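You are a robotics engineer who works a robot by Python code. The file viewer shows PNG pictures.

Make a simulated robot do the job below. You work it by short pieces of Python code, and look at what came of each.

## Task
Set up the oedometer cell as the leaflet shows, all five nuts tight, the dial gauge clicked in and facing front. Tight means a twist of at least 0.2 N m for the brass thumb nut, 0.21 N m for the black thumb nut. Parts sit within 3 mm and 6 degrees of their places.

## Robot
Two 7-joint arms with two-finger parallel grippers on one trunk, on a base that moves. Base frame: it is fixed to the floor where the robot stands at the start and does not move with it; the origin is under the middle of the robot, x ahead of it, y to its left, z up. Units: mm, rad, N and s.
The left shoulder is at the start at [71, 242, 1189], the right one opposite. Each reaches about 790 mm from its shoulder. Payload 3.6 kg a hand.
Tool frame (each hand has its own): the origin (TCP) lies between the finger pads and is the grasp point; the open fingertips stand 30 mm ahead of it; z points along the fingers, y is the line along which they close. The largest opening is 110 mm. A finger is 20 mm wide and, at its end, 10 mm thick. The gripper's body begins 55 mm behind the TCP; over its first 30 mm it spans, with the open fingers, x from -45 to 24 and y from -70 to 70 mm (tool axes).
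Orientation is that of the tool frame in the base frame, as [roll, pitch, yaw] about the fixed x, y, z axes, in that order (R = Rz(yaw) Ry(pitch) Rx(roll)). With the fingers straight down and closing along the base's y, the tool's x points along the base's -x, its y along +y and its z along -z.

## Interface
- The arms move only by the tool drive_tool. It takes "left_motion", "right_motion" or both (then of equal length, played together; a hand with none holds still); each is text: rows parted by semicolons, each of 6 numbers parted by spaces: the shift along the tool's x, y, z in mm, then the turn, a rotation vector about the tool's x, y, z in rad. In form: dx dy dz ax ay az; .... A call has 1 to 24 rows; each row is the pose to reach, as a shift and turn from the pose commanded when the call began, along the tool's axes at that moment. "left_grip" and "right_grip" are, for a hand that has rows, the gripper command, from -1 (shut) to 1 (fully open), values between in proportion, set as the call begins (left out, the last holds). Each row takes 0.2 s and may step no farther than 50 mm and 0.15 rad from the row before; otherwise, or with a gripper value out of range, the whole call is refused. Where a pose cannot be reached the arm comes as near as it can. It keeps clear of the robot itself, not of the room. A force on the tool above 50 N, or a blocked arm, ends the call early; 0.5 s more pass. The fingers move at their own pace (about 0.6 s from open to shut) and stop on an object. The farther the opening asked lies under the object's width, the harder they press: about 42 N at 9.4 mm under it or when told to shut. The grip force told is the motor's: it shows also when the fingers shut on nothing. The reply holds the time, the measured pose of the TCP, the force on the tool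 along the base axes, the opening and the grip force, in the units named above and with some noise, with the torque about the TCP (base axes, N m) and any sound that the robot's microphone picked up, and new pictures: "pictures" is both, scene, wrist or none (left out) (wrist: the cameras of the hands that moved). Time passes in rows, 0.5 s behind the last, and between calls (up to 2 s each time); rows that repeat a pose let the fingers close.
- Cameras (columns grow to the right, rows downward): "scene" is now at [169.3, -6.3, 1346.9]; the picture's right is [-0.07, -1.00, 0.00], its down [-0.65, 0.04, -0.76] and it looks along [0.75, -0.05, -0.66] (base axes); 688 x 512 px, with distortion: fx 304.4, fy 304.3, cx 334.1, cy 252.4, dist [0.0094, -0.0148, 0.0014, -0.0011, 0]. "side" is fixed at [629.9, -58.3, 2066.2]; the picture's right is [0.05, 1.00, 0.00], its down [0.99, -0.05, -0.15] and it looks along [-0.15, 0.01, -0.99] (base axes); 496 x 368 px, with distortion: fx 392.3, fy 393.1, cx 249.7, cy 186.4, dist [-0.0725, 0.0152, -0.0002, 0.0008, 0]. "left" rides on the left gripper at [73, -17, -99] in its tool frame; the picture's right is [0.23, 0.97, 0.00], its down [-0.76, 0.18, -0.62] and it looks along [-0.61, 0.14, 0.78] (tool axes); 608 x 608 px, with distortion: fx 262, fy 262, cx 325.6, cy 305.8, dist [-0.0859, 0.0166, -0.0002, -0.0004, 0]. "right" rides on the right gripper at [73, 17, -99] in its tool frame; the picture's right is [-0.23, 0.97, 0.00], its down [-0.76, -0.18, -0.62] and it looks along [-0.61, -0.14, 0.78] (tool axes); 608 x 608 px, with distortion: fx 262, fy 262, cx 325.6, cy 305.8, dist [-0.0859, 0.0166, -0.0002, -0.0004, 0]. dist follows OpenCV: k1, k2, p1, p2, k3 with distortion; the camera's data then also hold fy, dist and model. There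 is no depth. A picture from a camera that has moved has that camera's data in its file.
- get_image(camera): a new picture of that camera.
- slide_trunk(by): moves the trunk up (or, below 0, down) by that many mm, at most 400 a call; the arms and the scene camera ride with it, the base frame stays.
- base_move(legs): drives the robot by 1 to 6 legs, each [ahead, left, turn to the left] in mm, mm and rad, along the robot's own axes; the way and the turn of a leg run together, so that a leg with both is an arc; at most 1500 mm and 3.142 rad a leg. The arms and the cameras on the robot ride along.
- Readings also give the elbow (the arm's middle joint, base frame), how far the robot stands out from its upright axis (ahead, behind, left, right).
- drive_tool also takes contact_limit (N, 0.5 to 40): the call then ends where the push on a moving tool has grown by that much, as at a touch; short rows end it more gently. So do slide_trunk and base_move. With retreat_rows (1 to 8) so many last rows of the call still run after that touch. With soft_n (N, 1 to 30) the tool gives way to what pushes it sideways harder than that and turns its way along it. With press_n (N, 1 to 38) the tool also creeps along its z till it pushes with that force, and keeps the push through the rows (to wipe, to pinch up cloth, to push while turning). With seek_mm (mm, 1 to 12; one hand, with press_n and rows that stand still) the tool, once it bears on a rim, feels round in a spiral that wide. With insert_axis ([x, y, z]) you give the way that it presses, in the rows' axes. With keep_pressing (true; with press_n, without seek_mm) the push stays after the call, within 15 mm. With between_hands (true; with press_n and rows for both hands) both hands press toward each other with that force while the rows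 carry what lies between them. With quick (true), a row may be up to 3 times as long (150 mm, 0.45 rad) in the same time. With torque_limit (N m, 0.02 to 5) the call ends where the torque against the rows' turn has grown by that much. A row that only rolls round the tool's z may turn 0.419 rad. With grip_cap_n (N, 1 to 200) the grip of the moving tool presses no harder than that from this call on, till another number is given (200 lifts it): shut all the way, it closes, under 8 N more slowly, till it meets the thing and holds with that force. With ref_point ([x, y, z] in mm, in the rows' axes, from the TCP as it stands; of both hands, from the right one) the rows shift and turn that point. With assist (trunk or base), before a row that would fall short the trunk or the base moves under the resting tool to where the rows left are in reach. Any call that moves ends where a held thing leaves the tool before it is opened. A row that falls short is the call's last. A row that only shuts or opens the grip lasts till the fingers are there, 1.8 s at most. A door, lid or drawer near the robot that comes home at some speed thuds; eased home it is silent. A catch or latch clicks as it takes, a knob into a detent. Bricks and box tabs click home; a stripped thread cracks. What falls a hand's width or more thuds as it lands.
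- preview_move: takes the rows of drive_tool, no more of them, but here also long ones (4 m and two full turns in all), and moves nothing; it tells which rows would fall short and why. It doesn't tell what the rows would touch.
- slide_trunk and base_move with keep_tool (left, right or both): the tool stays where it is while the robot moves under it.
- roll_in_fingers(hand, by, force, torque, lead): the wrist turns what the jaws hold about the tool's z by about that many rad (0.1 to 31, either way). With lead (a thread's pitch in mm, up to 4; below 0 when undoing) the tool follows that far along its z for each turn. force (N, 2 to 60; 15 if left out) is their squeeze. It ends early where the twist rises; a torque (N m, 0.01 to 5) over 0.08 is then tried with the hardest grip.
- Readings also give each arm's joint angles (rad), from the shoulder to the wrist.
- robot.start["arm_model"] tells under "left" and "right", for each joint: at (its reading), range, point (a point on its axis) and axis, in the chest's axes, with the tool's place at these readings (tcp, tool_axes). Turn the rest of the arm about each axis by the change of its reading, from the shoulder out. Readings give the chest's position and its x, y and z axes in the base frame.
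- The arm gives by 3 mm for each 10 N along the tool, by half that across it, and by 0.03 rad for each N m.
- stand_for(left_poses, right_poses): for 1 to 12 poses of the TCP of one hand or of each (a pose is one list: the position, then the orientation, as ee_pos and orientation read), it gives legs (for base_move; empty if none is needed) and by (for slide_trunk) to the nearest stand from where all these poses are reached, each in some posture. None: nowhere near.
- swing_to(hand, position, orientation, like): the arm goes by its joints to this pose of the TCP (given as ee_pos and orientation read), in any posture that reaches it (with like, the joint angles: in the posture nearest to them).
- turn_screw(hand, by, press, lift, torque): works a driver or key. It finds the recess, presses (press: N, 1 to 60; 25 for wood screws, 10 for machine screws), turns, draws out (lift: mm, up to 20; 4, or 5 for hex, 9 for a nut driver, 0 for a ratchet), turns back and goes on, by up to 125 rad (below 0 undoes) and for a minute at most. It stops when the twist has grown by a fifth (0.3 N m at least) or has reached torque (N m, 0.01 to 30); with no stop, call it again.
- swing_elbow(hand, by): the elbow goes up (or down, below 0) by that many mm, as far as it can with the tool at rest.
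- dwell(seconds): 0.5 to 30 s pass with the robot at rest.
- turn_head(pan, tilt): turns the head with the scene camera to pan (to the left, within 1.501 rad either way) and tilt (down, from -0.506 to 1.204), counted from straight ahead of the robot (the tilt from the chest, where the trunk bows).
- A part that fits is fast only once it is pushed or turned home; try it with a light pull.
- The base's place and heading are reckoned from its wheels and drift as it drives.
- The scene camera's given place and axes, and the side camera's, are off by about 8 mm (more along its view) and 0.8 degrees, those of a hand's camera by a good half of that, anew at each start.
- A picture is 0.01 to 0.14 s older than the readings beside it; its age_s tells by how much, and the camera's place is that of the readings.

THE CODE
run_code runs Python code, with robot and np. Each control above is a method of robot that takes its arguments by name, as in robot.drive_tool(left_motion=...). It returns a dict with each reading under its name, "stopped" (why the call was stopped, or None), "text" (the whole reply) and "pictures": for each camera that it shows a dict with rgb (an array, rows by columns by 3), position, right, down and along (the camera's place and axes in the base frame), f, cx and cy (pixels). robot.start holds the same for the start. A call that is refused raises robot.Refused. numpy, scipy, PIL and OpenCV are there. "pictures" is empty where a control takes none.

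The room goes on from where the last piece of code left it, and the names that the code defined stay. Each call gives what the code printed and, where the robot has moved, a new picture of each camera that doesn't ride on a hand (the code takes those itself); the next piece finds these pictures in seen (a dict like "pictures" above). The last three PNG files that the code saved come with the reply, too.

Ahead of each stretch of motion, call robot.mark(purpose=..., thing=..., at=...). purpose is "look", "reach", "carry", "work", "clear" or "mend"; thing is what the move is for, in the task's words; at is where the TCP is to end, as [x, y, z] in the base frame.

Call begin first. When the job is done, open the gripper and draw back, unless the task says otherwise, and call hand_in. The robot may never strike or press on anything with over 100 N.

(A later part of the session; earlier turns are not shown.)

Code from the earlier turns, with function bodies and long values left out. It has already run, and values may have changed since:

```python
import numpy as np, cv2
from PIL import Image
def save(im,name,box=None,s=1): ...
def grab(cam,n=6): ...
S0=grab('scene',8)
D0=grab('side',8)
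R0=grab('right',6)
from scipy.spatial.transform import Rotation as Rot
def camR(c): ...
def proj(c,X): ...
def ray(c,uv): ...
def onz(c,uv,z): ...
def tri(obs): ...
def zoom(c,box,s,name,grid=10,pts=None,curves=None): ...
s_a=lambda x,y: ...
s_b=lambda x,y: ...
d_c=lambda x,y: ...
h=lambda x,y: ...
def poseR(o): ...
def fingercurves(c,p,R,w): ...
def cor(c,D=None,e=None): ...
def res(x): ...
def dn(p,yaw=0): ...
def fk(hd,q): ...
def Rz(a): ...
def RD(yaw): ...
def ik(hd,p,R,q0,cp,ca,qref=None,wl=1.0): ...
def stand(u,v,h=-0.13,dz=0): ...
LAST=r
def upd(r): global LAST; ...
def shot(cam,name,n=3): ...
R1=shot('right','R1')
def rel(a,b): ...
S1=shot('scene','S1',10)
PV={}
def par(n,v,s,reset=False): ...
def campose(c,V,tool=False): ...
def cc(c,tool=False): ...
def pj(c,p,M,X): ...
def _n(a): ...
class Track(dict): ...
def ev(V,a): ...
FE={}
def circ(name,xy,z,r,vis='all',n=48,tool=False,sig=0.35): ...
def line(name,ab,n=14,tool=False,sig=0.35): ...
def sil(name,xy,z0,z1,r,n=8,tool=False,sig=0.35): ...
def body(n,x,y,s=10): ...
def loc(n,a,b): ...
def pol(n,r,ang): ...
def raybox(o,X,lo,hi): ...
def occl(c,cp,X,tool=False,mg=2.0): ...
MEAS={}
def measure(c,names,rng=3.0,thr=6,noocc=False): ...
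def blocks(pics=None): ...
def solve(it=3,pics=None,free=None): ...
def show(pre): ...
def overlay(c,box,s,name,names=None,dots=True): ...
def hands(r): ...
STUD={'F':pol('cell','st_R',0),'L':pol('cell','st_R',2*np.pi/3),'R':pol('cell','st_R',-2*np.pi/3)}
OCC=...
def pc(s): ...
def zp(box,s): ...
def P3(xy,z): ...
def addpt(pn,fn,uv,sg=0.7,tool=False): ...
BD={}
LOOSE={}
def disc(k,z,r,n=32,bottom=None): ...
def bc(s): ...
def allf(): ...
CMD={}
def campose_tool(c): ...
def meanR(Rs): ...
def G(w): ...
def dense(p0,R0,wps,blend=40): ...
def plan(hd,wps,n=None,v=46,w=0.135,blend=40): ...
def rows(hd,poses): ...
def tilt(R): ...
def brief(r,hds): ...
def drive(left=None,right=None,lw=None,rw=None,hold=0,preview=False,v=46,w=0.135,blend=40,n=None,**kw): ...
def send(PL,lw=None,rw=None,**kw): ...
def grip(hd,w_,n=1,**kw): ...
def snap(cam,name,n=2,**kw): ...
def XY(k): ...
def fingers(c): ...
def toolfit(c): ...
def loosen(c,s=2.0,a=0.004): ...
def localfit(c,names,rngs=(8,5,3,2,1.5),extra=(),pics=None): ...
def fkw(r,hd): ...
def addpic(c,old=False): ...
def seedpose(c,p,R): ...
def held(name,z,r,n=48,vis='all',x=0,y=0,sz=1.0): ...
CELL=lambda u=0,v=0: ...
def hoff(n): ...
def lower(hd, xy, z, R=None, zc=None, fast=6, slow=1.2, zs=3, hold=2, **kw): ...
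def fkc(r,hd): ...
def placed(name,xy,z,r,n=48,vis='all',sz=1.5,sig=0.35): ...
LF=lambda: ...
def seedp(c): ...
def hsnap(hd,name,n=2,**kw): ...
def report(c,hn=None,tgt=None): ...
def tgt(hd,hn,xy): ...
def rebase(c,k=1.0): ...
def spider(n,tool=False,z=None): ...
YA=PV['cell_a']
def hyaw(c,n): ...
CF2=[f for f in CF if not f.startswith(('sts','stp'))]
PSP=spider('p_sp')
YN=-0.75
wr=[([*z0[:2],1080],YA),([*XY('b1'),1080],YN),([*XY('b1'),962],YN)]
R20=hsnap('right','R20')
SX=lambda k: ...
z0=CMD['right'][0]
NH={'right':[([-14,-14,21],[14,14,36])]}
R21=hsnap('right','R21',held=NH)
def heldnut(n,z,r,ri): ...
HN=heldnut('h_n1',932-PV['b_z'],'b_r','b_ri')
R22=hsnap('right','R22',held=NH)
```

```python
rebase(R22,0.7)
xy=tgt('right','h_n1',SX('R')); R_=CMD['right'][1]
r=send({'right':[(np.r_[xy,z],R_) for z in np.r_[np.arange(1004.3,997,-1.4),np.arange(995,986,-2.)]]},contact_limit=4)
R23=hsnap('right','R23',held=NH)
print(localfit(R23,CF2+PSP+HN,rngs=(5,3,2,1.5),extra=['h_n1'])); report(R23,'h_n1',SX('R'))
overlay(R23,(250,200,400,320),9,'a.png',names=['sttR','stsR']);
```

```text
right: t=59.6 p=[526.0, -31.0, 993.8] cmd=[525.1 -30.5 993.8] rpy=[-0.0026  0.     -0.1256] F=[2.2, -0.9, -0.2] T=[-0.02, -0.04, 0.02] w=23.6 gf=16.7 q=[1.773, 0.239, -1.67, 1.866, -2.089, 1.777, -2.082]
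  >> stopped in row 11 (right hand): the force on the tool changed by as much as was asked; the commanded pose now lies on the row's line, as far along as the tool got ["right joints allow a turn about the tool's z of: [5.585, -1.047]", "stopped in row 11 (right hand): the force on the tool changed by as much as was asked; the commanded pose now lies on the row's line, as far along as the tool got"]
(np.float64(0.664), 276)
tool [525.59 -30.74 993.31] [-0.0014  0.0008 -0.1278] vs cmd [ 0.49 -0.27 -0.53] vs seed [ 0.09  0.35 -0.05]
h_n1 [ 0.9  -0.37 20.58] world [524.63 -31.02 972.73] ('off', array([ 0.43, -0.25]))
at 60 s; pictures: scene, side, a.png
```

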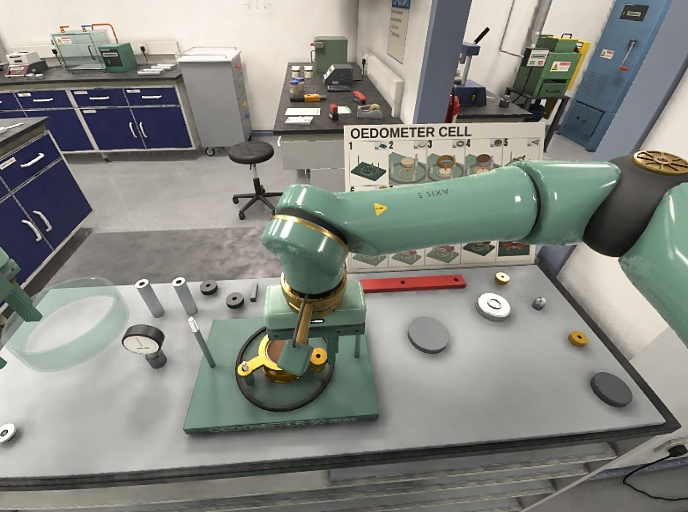

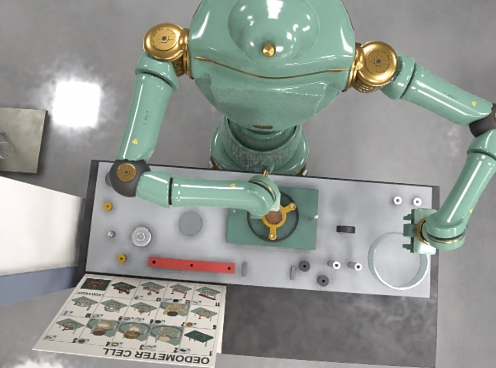

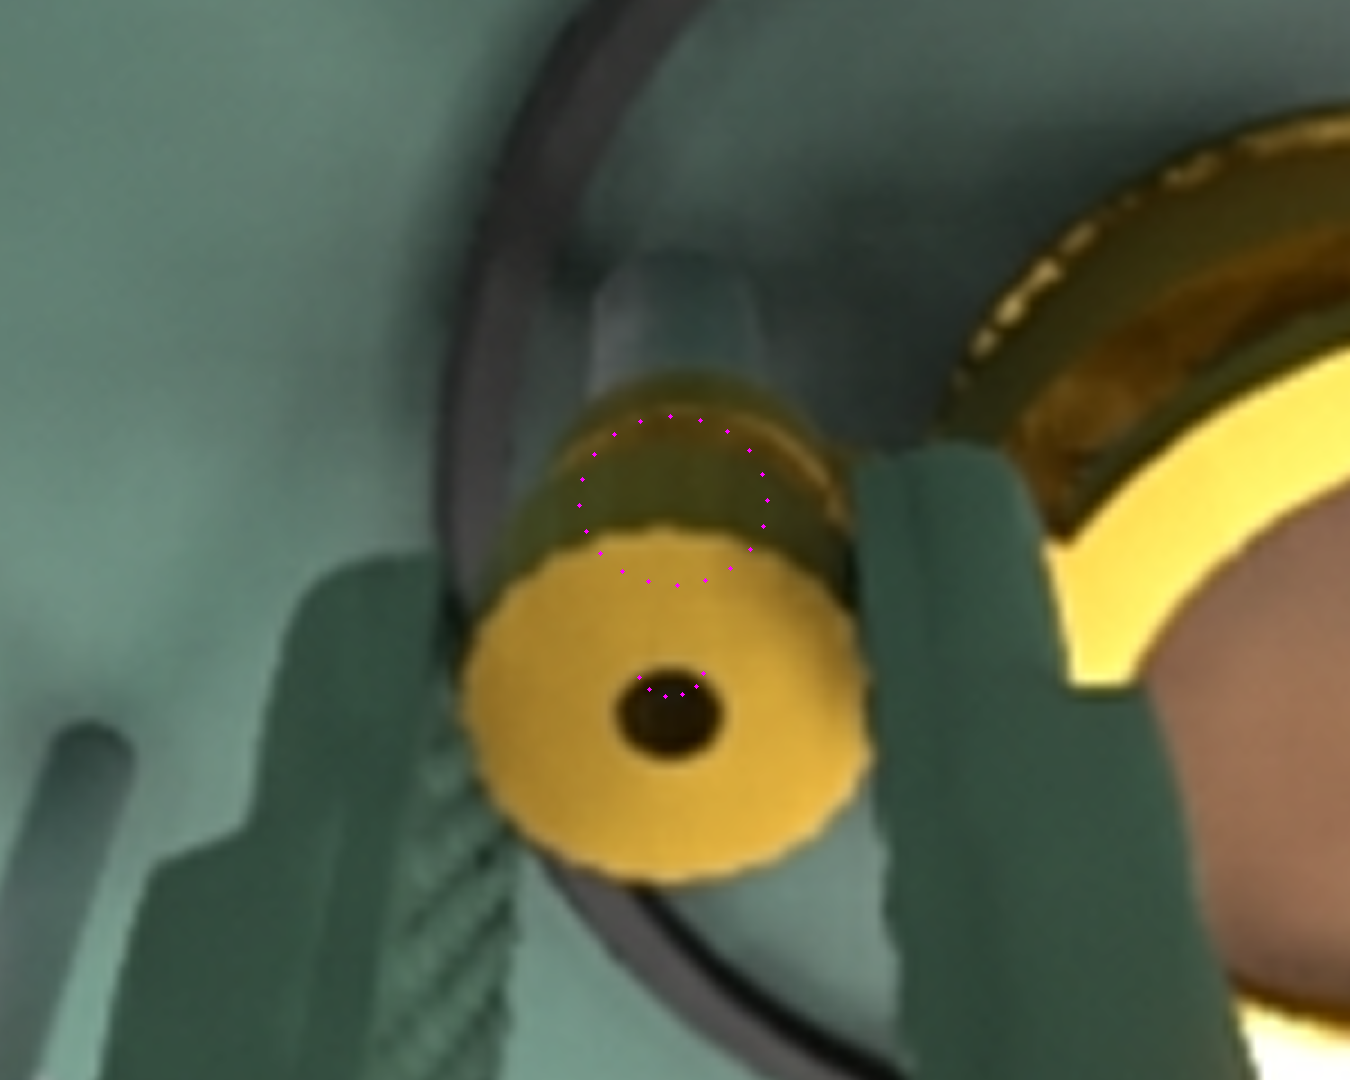

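```python
robot.mark(purpose='work',thing='brass thumb nut',at=[*SX('R'),987.5])
def twist(hd,ang,ref,step=0.4,pre=1,**kw):
    n=int(np.ceil(abs(ang)/step)); a=np.r_[np.zeros(pre),np.linspace(0,ang,n+1)[1:]]
    txt='; '.join(f'0 0 0 0 0 {x:.4f}' for x in a)
    r=upd(robot.drive_tool(**{hd+'_motion':txt},ref_point=[float(x) for x in ref],**kw))
    sync(hd); brief(r,[hd]); return r
def yawof(R): d=-R[:,0]; return np.arctan2(d[1],d[0])
def sync(hd):
    R=poseR(LAST[hd+'_orientation']); CMD[hd]=((np.array(LAST[hd+'_ee_pos'])+fkw(LAST,hd)[0])/2,RD(yawof(R)))
r=twist('right',4.0,[0.8,-0.3,0],pre=2,press_n=4)
R24=hsnap('right','R24',held=NH)
print(localfit(R24,CF2+PSP+HN+LF(),rngs=(5,3,2,1.5),extra=['h_n1'])); report(R24,'h_n1',SX('R'))
overlay(R24,(0,50,608,400),2.5,'a.png');
```

```text
right: t=62.5 p=[523.2, -32.0, 993.3] cmd=[522.9 -31.8 992.6] rpy=[ 0.0046 -0.001   2.1456] F=[-1.3, -0.8, 2.6] T=[0.02, 0.06, -0.01] w=22.6 gf=12.6 q=[1.375, 0.197, -1.262, 1.869, -2.749, 2.419, 1.515]
  >> None ["right joints allow a turn about the tool's z of: [1.571, -5.061]"]
(np.float64(0.701), 335)
tool [524.38 -31.3  992.28] [ 0.0036 -0.0011  2.1491] vs cmd [ 1.51  0.46 -0.27] vs seed [ 1.27  0.11 -0.19]
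h_n1 [-0.93 -0.28 20.59] world [524.03 -30.4  971.7 ] ('off', array([-0.17,  0.38]))
at 63 s; pictures: scene, side, a.png
```

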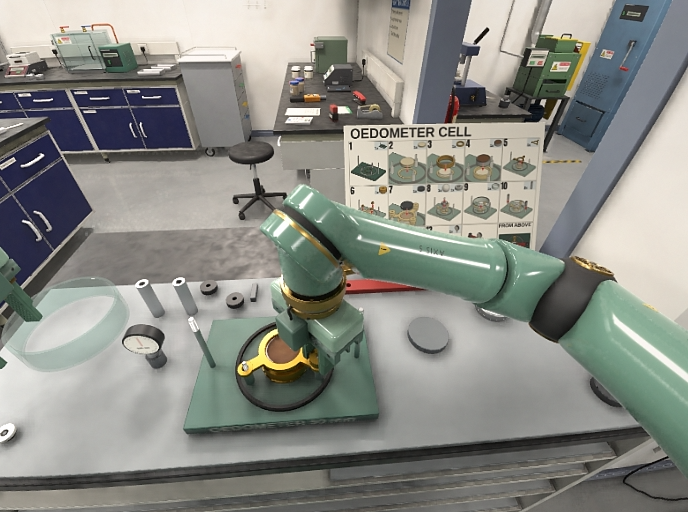

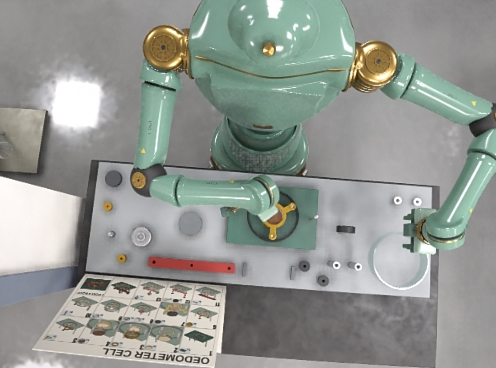

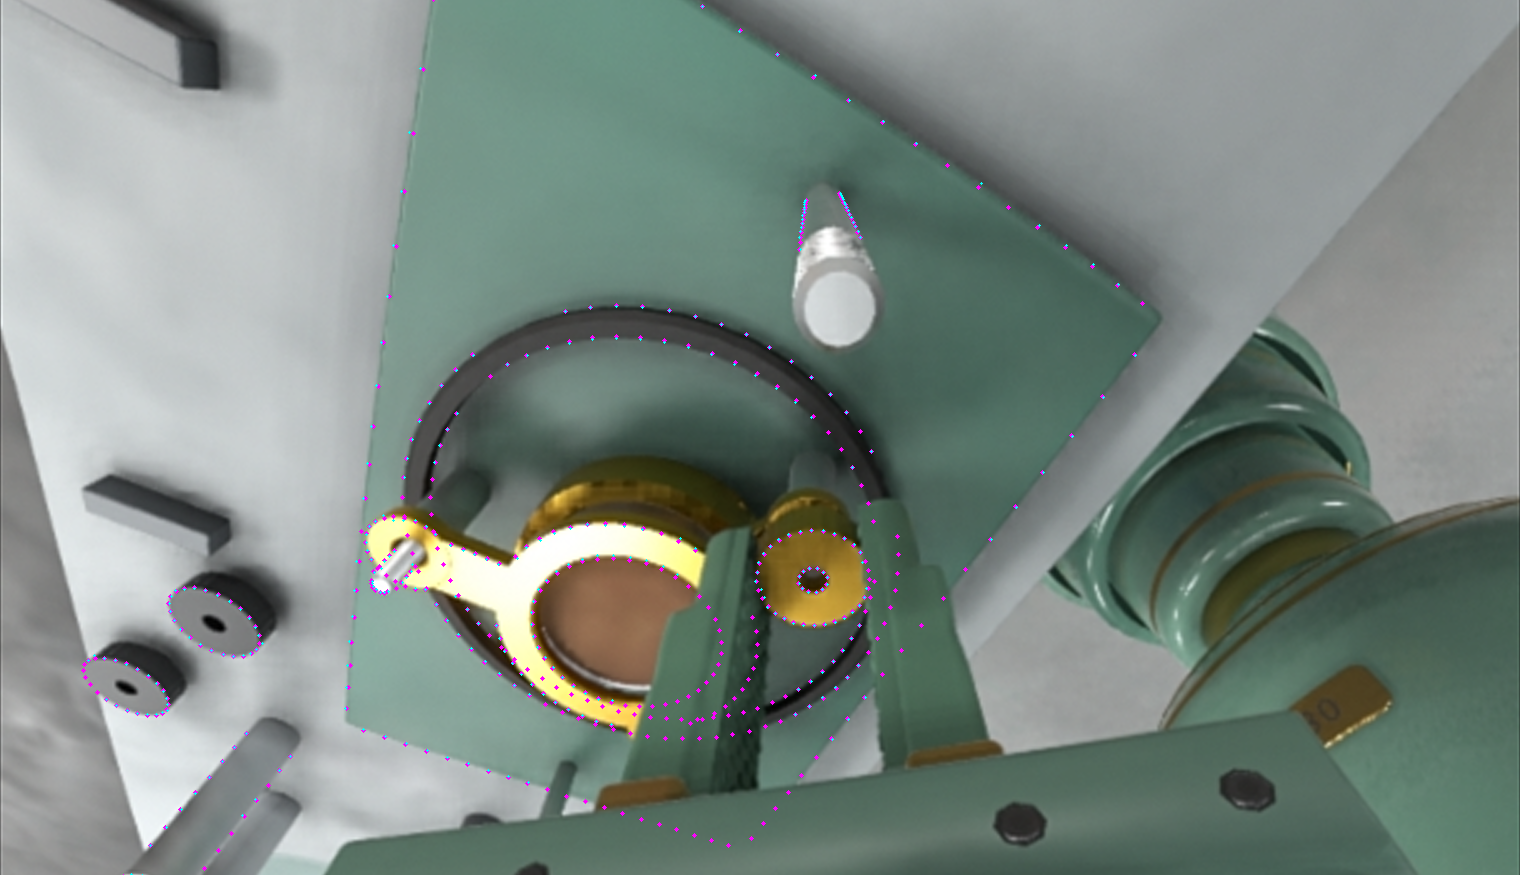

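```python
r=upd(robot.roll_in_fingers(hand='right',by=31,force=15,lead=1.0)); sync('right'); brief(r,['right']); print(r['right_elbow'])
R25=hsnap('right','R25')
placed('p_n1',SX('R'),967,'b_r',n=32,sz=4); par('p_n1_x',SX('R')[0],0.2,True); par('p_n1_y',SX('R')[1],0.2,True)
print(localfit(R25,CF2+PSP+LF(),rngs=(5,3,2,1.5))); report(R25)
print(localfit(R25,['p_n1'],rngs=(6,4,3,2,1.5),extra=['p_n1'])); show('p_n1')
overlay(R25,(0,50,608,400),2.5,'a.png');
```

```text
right: t=127.3 p=[523.1, -29.5, 991.6] cmd=[522.8 -30.1 991.6] rpy=[-0.0086  0.003   0.9026] F=[0.2, 0.0, 0.4] T=[-0.02, 0.03, -0.01] w=35.7 gf=0.1 q=[1.555, 0.236, -1.457, 1.874, -2.41, 2.093, 3.011]
  >> None ['left_mean force: [-0.08, 0.23, -0.18]', 'right_mean force: [-0.01, -0.15, -0.33]', 'fingers rolled: 20.071', 'strokes: 7']
[469.3, -311.8, 1149.3]
(np.float64(0.643), 177)
tool [523.21 -31.6  990.78] [-0.0065  0.0023  0.9017] vs cmd [ 0.41 -1.5  -0.83] vs seed [-0.03 -1.26 -0.53]
(np.float64(0.664), 204)
p_n1_x=523.8985(0.15)  p_n1_y=-31.1225(0.12)  p_n1_z=969.98(0.31)
at 127 s; pictures: scene, side, a.png
```

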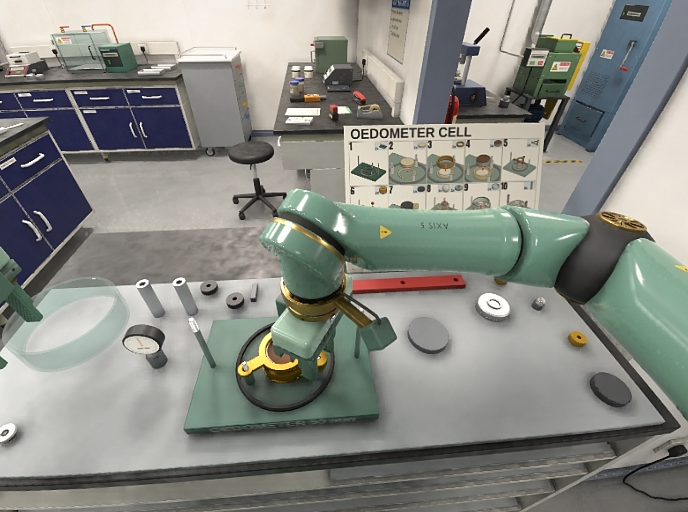

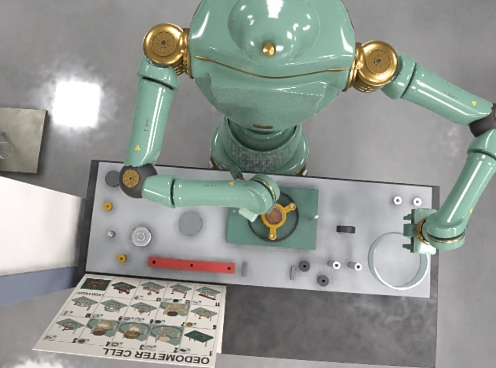

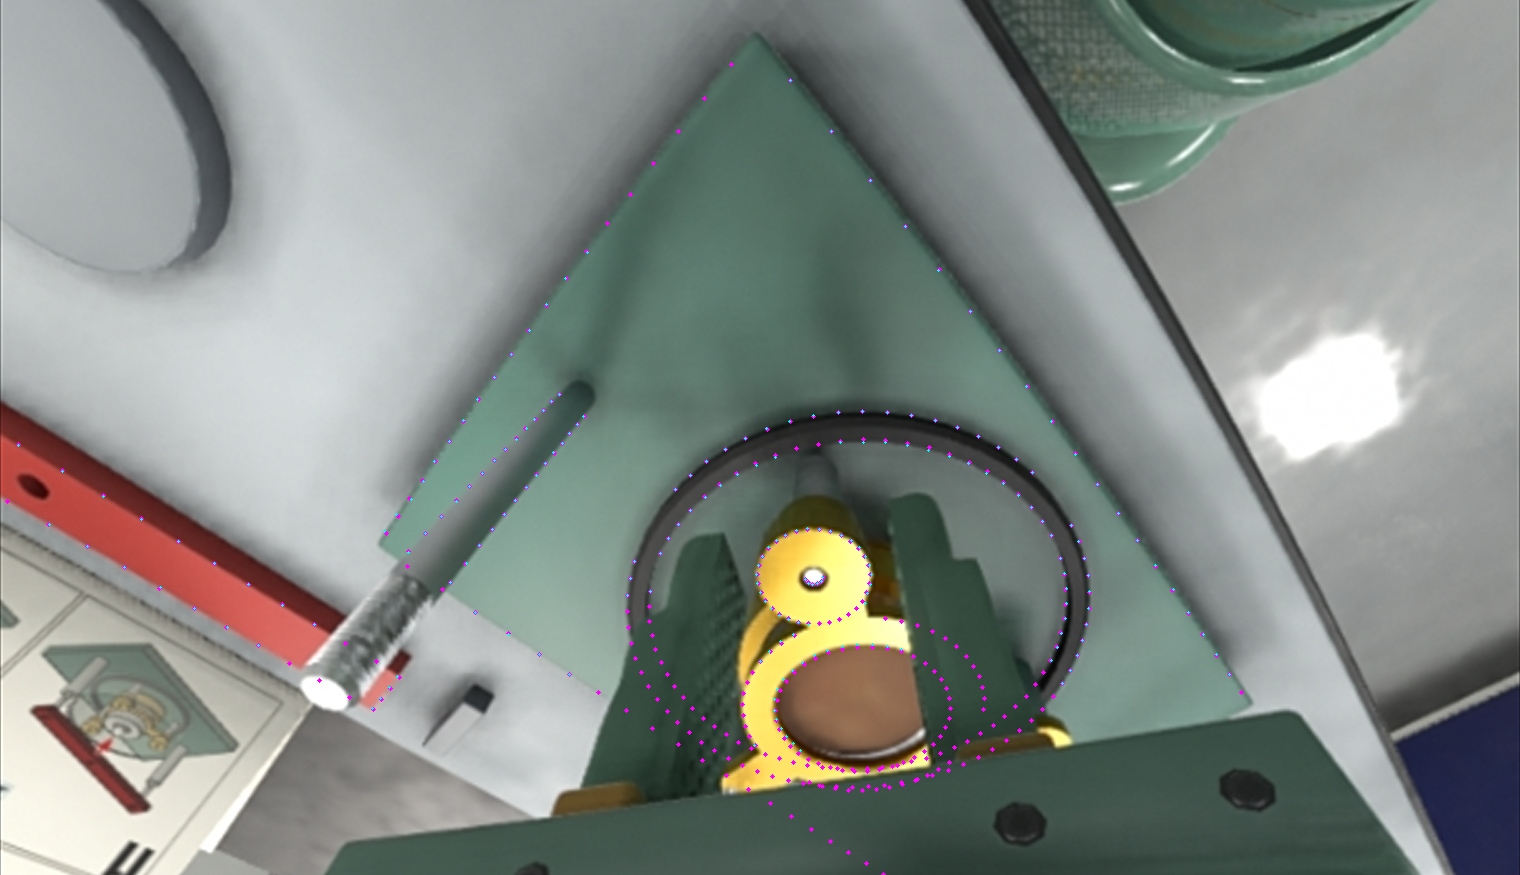

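```python
r=upd(robot.roll_in_fingers(hand='right',by=31,force=15,lead=1.0)); sync('right'); brief(r,['right']); print(r['right_elbow'])
R26=hsnap('right','R26')
print(localfit(R26,CF2+LF(),rngs=(5,3,2,1.5))); report(R26)
MEAS.pop(('R25','p_n1'))
print(localfit(R26,['p_n1'],rngs=(6,4,3,2,1.5),extra=['p_n1'])); show('p_n1')
overlay(R26,(150,150,500,400),4.2,'a.png',names=PSP+['p_n1']);
```

```text
right: t=161.0 p=[524.2, -30.6, 991.8] cmd=[523.4 -30.4 991. ] rpy=[-0.0026 -0.006  -1.0106] F=[-0.5, -0.9, 0.2] T=[-0.01, 0.01, -0.02] w=36.1 gf=0.1 q=[1.976, 0.188, -1.895, 1.868, -1.819, 1.482, -1.091]
  >> it turns too hard, or the strokes slip, at about 0.40 N m ['left_mean force: [0.04, -0.07, 0.18]', 'right_mean force: [-0.2, 0.06, 0.17]', 'fingers rolled: 1.902', 'strokes: 4', 'stopped: it turns too hard, or the strokes slip, at about 0.40 N m']
[467.2, -298.3, 1267.8]
(np.float64(0.402), 173)
tool [524.21 -29.2  990.03] [-0.004  -0.0084 -1.0109] vs cmd [ 0.82  1.17 -0.99] vs seed [ 0.81  1.07 -0.55]
(np.float64(0.427), 205)
p_n1_x=524.1385(0.084)  p_n1_y=-30.4691(0.15)  p_n1_z=969.61(0.26)
at 161 s; pictures: scene, side, a.png
```

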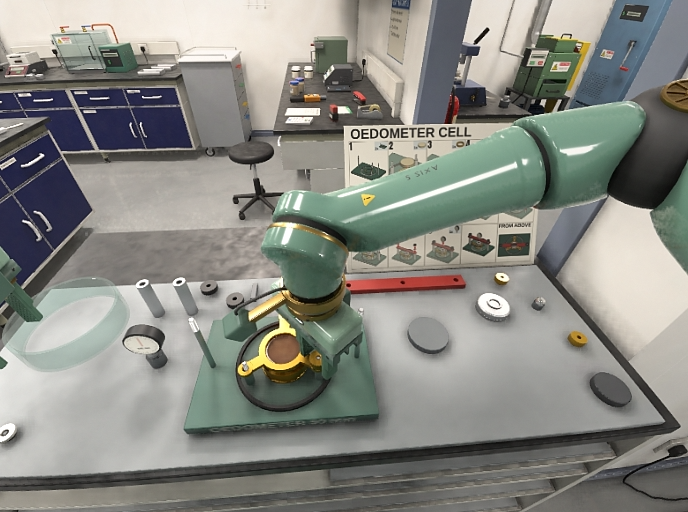

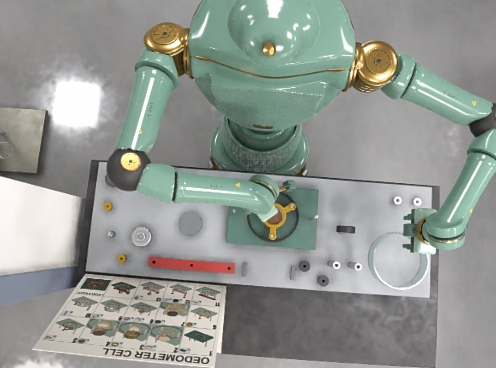

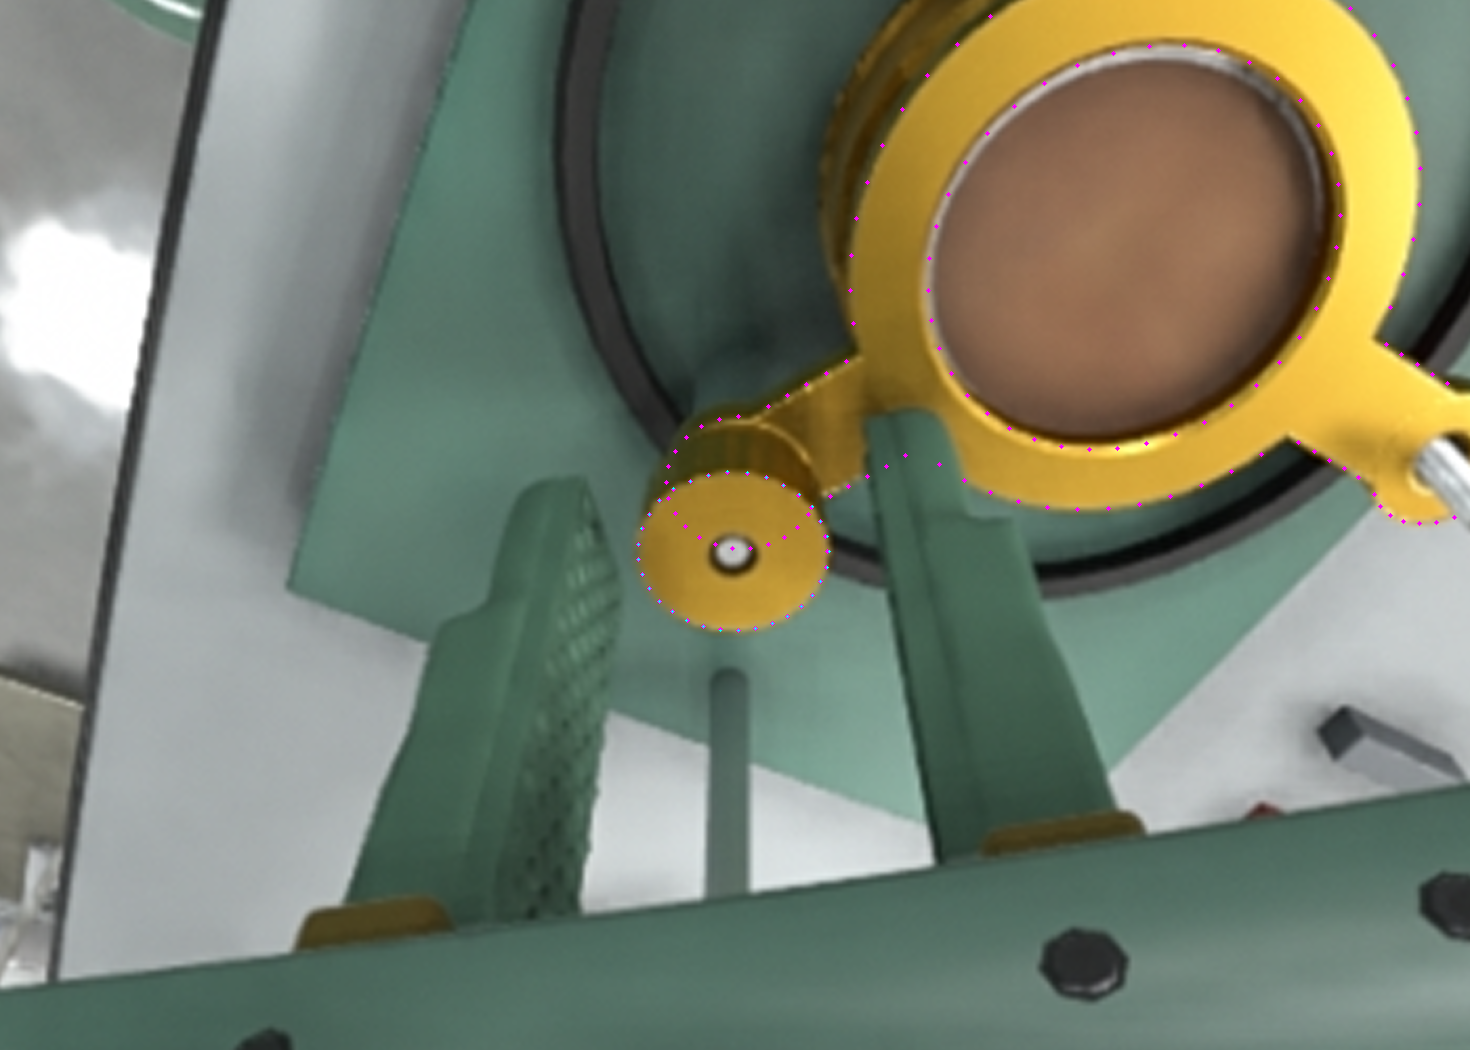

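```python
R26=hsnap('right','R26',n=8); print(localfit(R26,CF2+LF(),rngs=(5,3,2,1.5))); localfit(R26,['p_n1'],rngs=(3,2,1.5),extra=['p_n1']); show('p_n1')
Sx=snap('scene','Sy',6)
def gam(c,g=0.6):
    d=dict(c); d['rgb']=(255*(c['rgb']/255.)**g).astype(np.uint8); return d
xy=lambda V:(V['p_n1_x'],V['p_n1_y'])
circ('t_a',xy,953,'b_r',vis='near',n=24); circ('t_b',xy,955.6,'b_r',vis='near',n=24)
ims=[]
for c in (R26,R25):
    ims.append(overlay(gam(c),(290,235,360,305),10,None,names=['t_a','t_b','p_n1'],dots=False))
for c in (R26,R25): ims.append(zoom(gam(c),(290,235,360,305),10,None,grid=0))
Image.fromarray(np.vstack([np.hstack(ims[:2]),np.hstack(ims[2:])])).save('a.png')
a=zoom(gam(R23),(290,235,360,305),10,None,grid=0); b=overlay(gam(R20),(292,212,362,282),10,None,names=LOOSE['b2']+['b1_t','b1_b'],dots=False)
Image.fromarray(np.hstack([a,b])).save('b.png')
```

```text
(np.float64(0.426), 205)
p_n1_x=524.1444(0.085)  p_n1_y=-30.4689(0.15)  p_n1_z=969.62(0.26)
at 161 s; pictures: a.png, b.png
```

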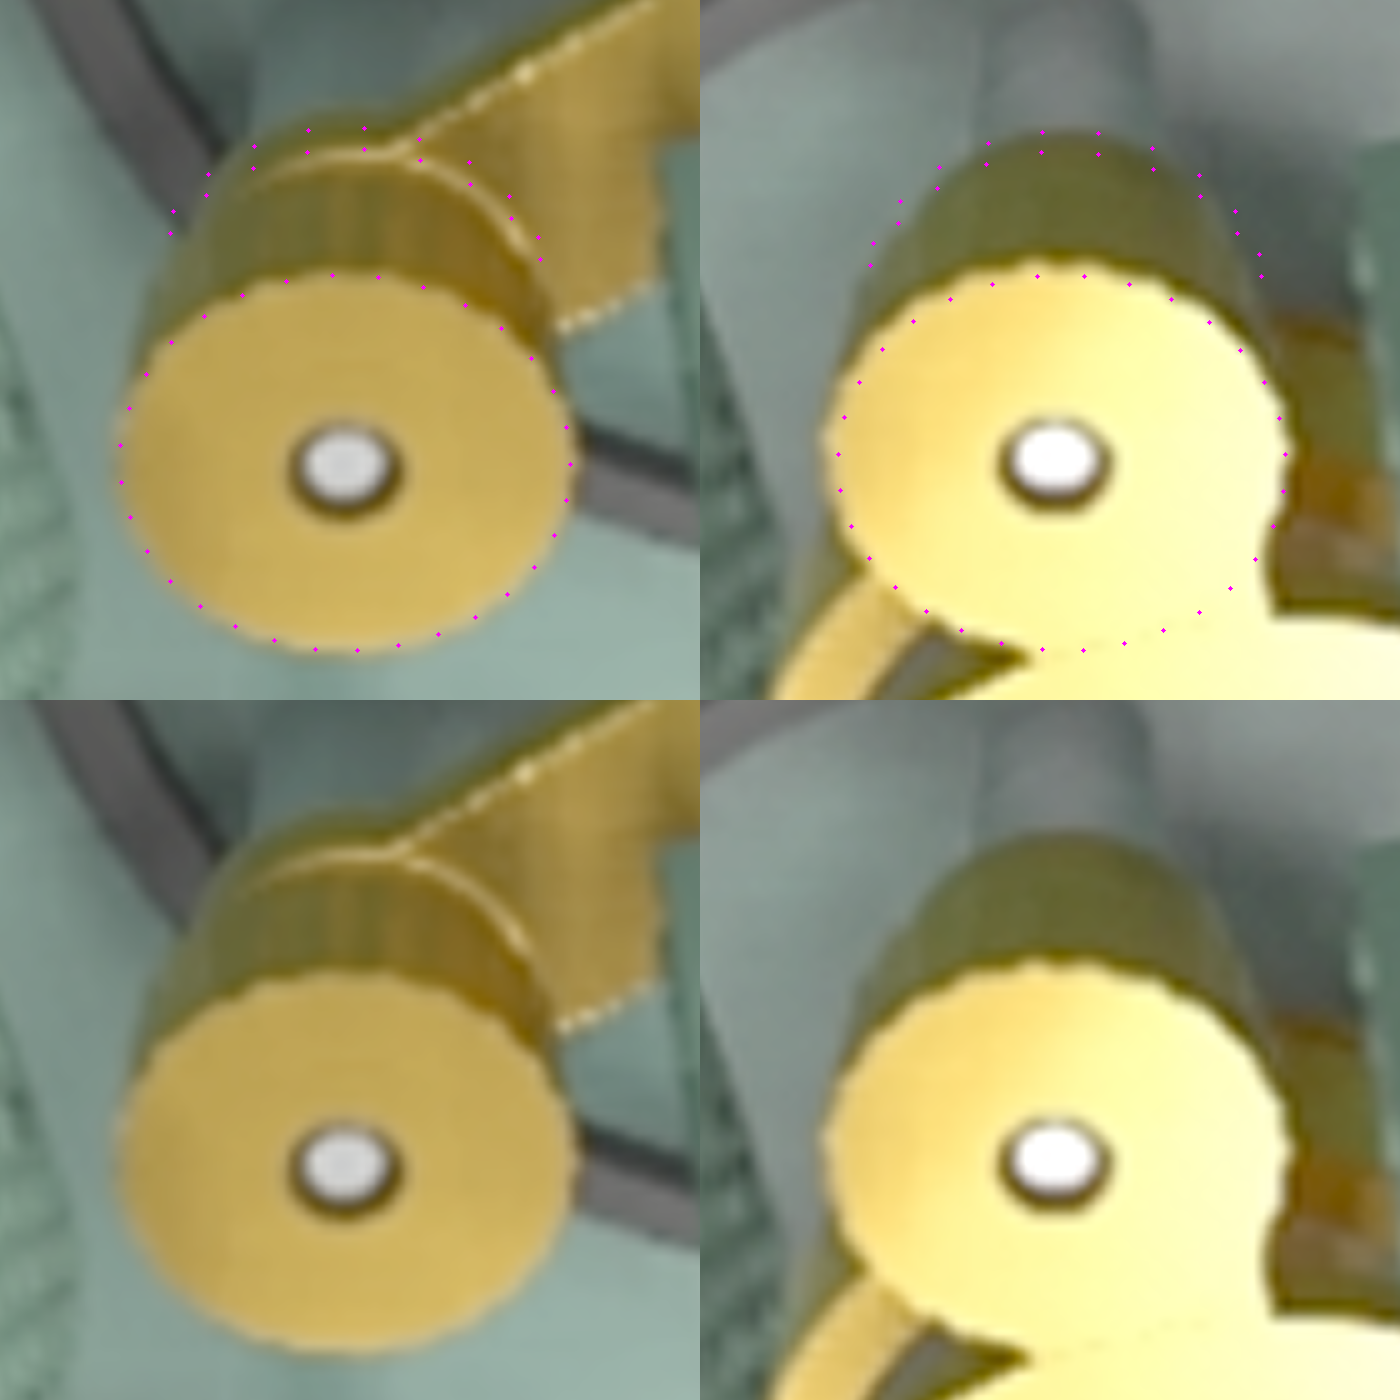

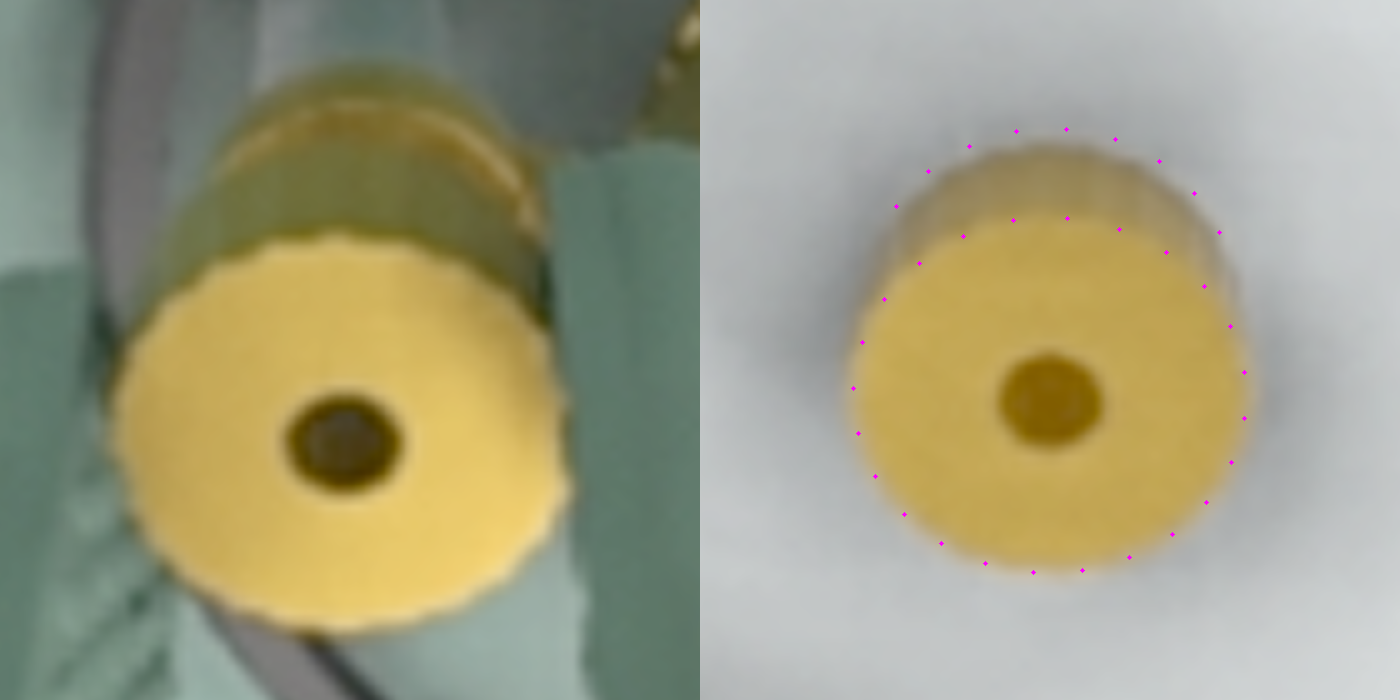

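```python
OCC.append((STUD['R'],953,970,12.5))
rebase(R26,0.7)
YN=-0.9
robot.mark(purpose='reach',thing='brass thumb nut',at=[*XY('b2'),932])
z0=CMD['right'][0]
drive(right=[([*z0[:2],1080],YN),([*XY('b2'),1080],YN),([*XY('b2')+[0,1.5],958],YN)],blend=50)
R27=hsnap('right','R27')
print(localfit(R27,LF()+CF2,rngs=(5,3,2,1.5))); report(R27)
print(localfit(R27,LOOSE['b2'],rngs=(2,1.5),extra=['b2_'])); show('b2_')
overlay(R27,(0,100,608,400),2.5,'a.png');
```

```text
right: t=164.7 p=[506.3, -476.5, 960.8] cmd=[ 506.9 -473.2  958. ] rpy=[-0.0056 -0.005  -0.8996] F=[0.1, 0.5, 0.2] T=[0.0, 0.02, -0.02] w=36.1 gf=0.1 q=[2.077, 1.312, -2.157, 1.794, -2.005, 1.585, -2.396]
  >> None ["right joints allow a turn about the tool's z of: [5.411, -0.524]"]
(np.float64(0.713), 170)
tool [ 506.86 -476.81  960.9 ] [-0.0044 -0.0072 -0.9017] vs cmd [-0.04 -3.62  2.9 ] vs seed [ 0.49 -1.28 -1.15]
(np.float64(0.644), 166)
b2_x=506.43(0.09)  b2_y=-474.53(0.076)
at 165 s; pictures: scene, side, a.png
```

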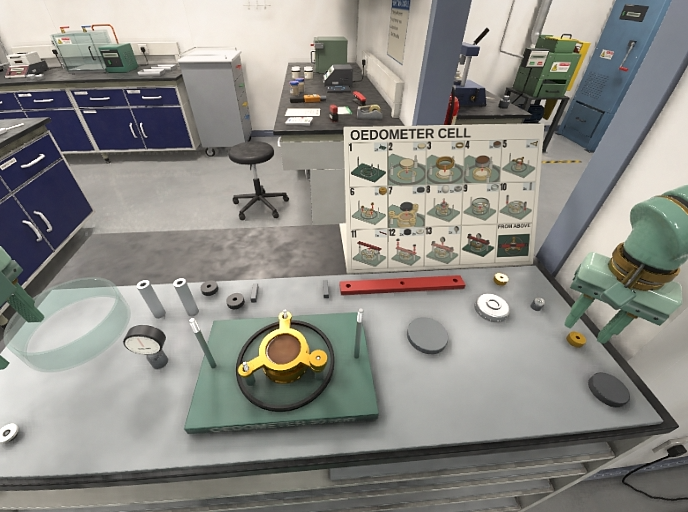

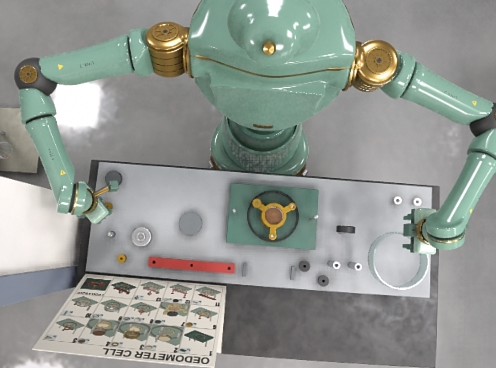

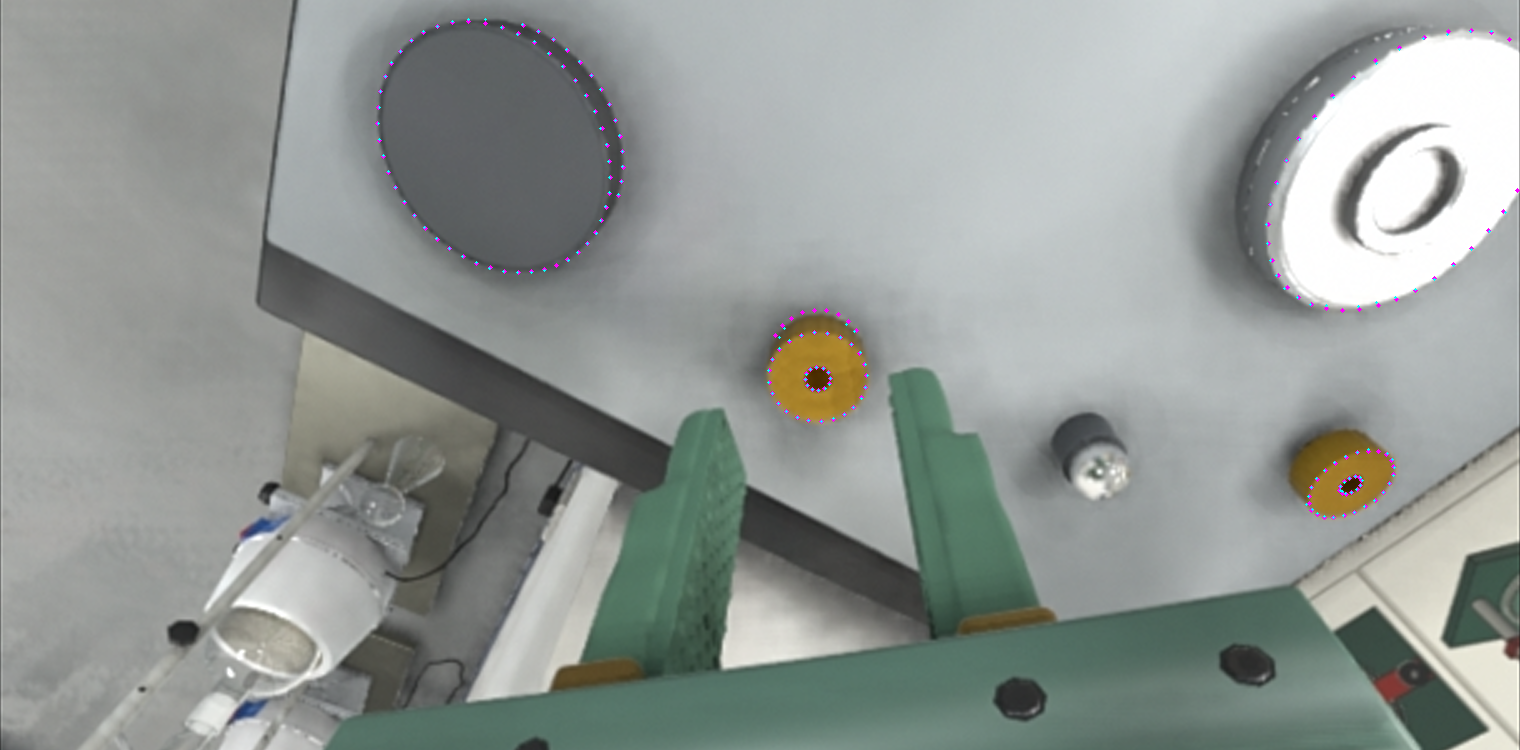

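```python
print(LAST['right_elbow'])
print('skirting',onz(cc(S0),[(560,478),(680,478)],0).round(0),onz(cc(R0),[h(20,345),h(330,296)],0).round(0))
for z in (900,1000,1100,1200,1300): print(z,onz(cc(D0),[(0,178),(85,199),(0,277)],z).round(0).tolist())
def rebase(c,k=1.0,rot=0.0):
    p,R=toolfit(c); hd=c['cam']; p0,R0=CMD[hd]
    if rot:
        Rm=meanR([R,c['tR'],campose_tool(c)[1]]); R0=Rot.from_rotvec(rot*Rot.from_matrix(Rm@R0.T).as_rotvec()).as_matrix()@R0
    CMD[hd]=(p0+k*(p-p0),R0)
def sync(hd): CMD[hd]=((np.array(LAST[hd+'_ee_pos'])+fkw(LAST,hd)[0])/2,poseR(LAST[hd+'_orientation']))
zoom(seen['scene'],(440,0,688,512),2,'a.png',grid=0);
```

```text
[230.4, -531.4, 1220.9]
skirting [[  416.  -863.     0.]
 [  360. -1329.     0.]] [[  293. -2024.     0.]
 [  436.  -864.     0.]]
900 [[402.0, -820.0, 900.0], [481.0, -547.0, 900.0], [704.0, -811.0, 900.0]]
1000 [[422.0, -754.0, 1000.0], [494.0, -505.0, 1000.0], [697.0, -746.0, 1000.0]]
1100 [[441.0, -688.0, 1100.0], [506.0, -462.0, 1100.0], [691.0, -681.0, 1100.0]]
1200 [[460.0, -622.0, 1200.0], [519.0, -420.0, 1200.0], [684.0, -616.0, 1200.0]]
1300 [[480.0, -556.0, 1300.0], [531.0, -377.0, 1300.0], [678.0, -551.0, 1300.0]]
at 165 s; pictures: a.png
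```

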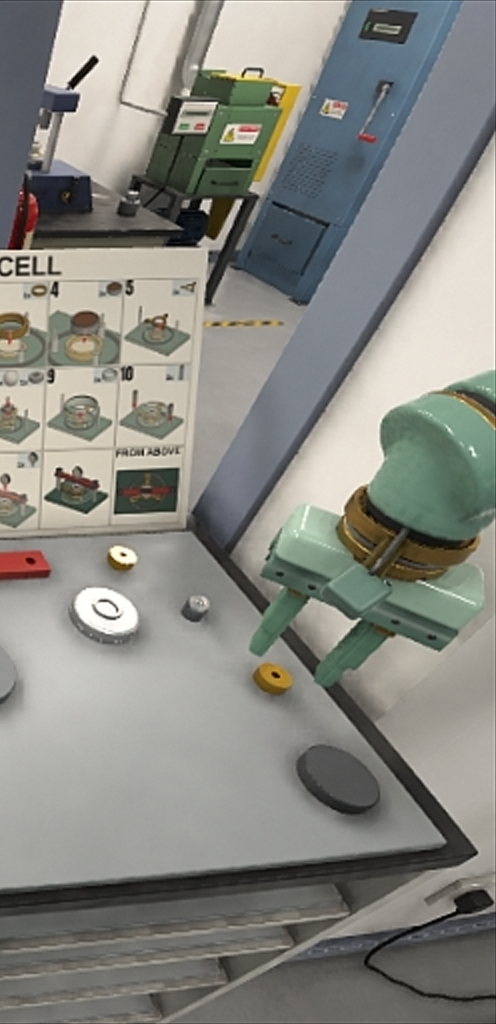

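```python
def bearing(c,uvs):
    d=ray(cc(c),uvs); p=cc(c)['position']; return p[:2],[np.arctan2(x[1],x[0]) for x in d]
def inter(bs):
    A=[];b=[]
    for p,a in bs:
        a=np.mean(a); n=np.array([-np.sin(a),np.cos(a)]); A.append(n); b.append(n@p)
    X=np.linalg.lstsq(np.array(A),np.array(b),rcond=None)[0]; return X,np.array(A)@X-b
b1=bearing(D0,[(0,178),(85,199)]); b2=bearing(S1,[(630,358),(686,322)]); b3=bearing(S0,[s_b(1340,568),s_b(1484,428)])
print(b1,b2,b3); print(inter([b1,b2]),inter([b1,b3]),inter([b1,b2,b3]))
zoom(S1,(520,100,688,512),2.4,'a.png',grid=20); zoom(R1,(0,60,300,400),3,'b.png',grid=20);
```

```text
(array([628.10056634, -52.30714494]), [np.float64(-1.8570603491416313), np.float64(-1.8600424274285599)]) (array([300.71460612,  -5.40237026]), [np.float64(-1.2792089919139418), np.float64(-1.300047794181244)]) (array([168.31979023,  -3.79347822]), [np.float64(-1.0876096870978778), np.float64(-1.089104015842786)])
(array([ 469.26240682, -588.97772336]), array([0., 0.])) (array([ 471.25823056, -582.23438231]), array([0., 0.])) (array([ 470.1163454 , -583.81247999]), array([-0.64707012,  2.25364706, -1.74370216]))
at 165 s; pictures: a.png, b.png
```

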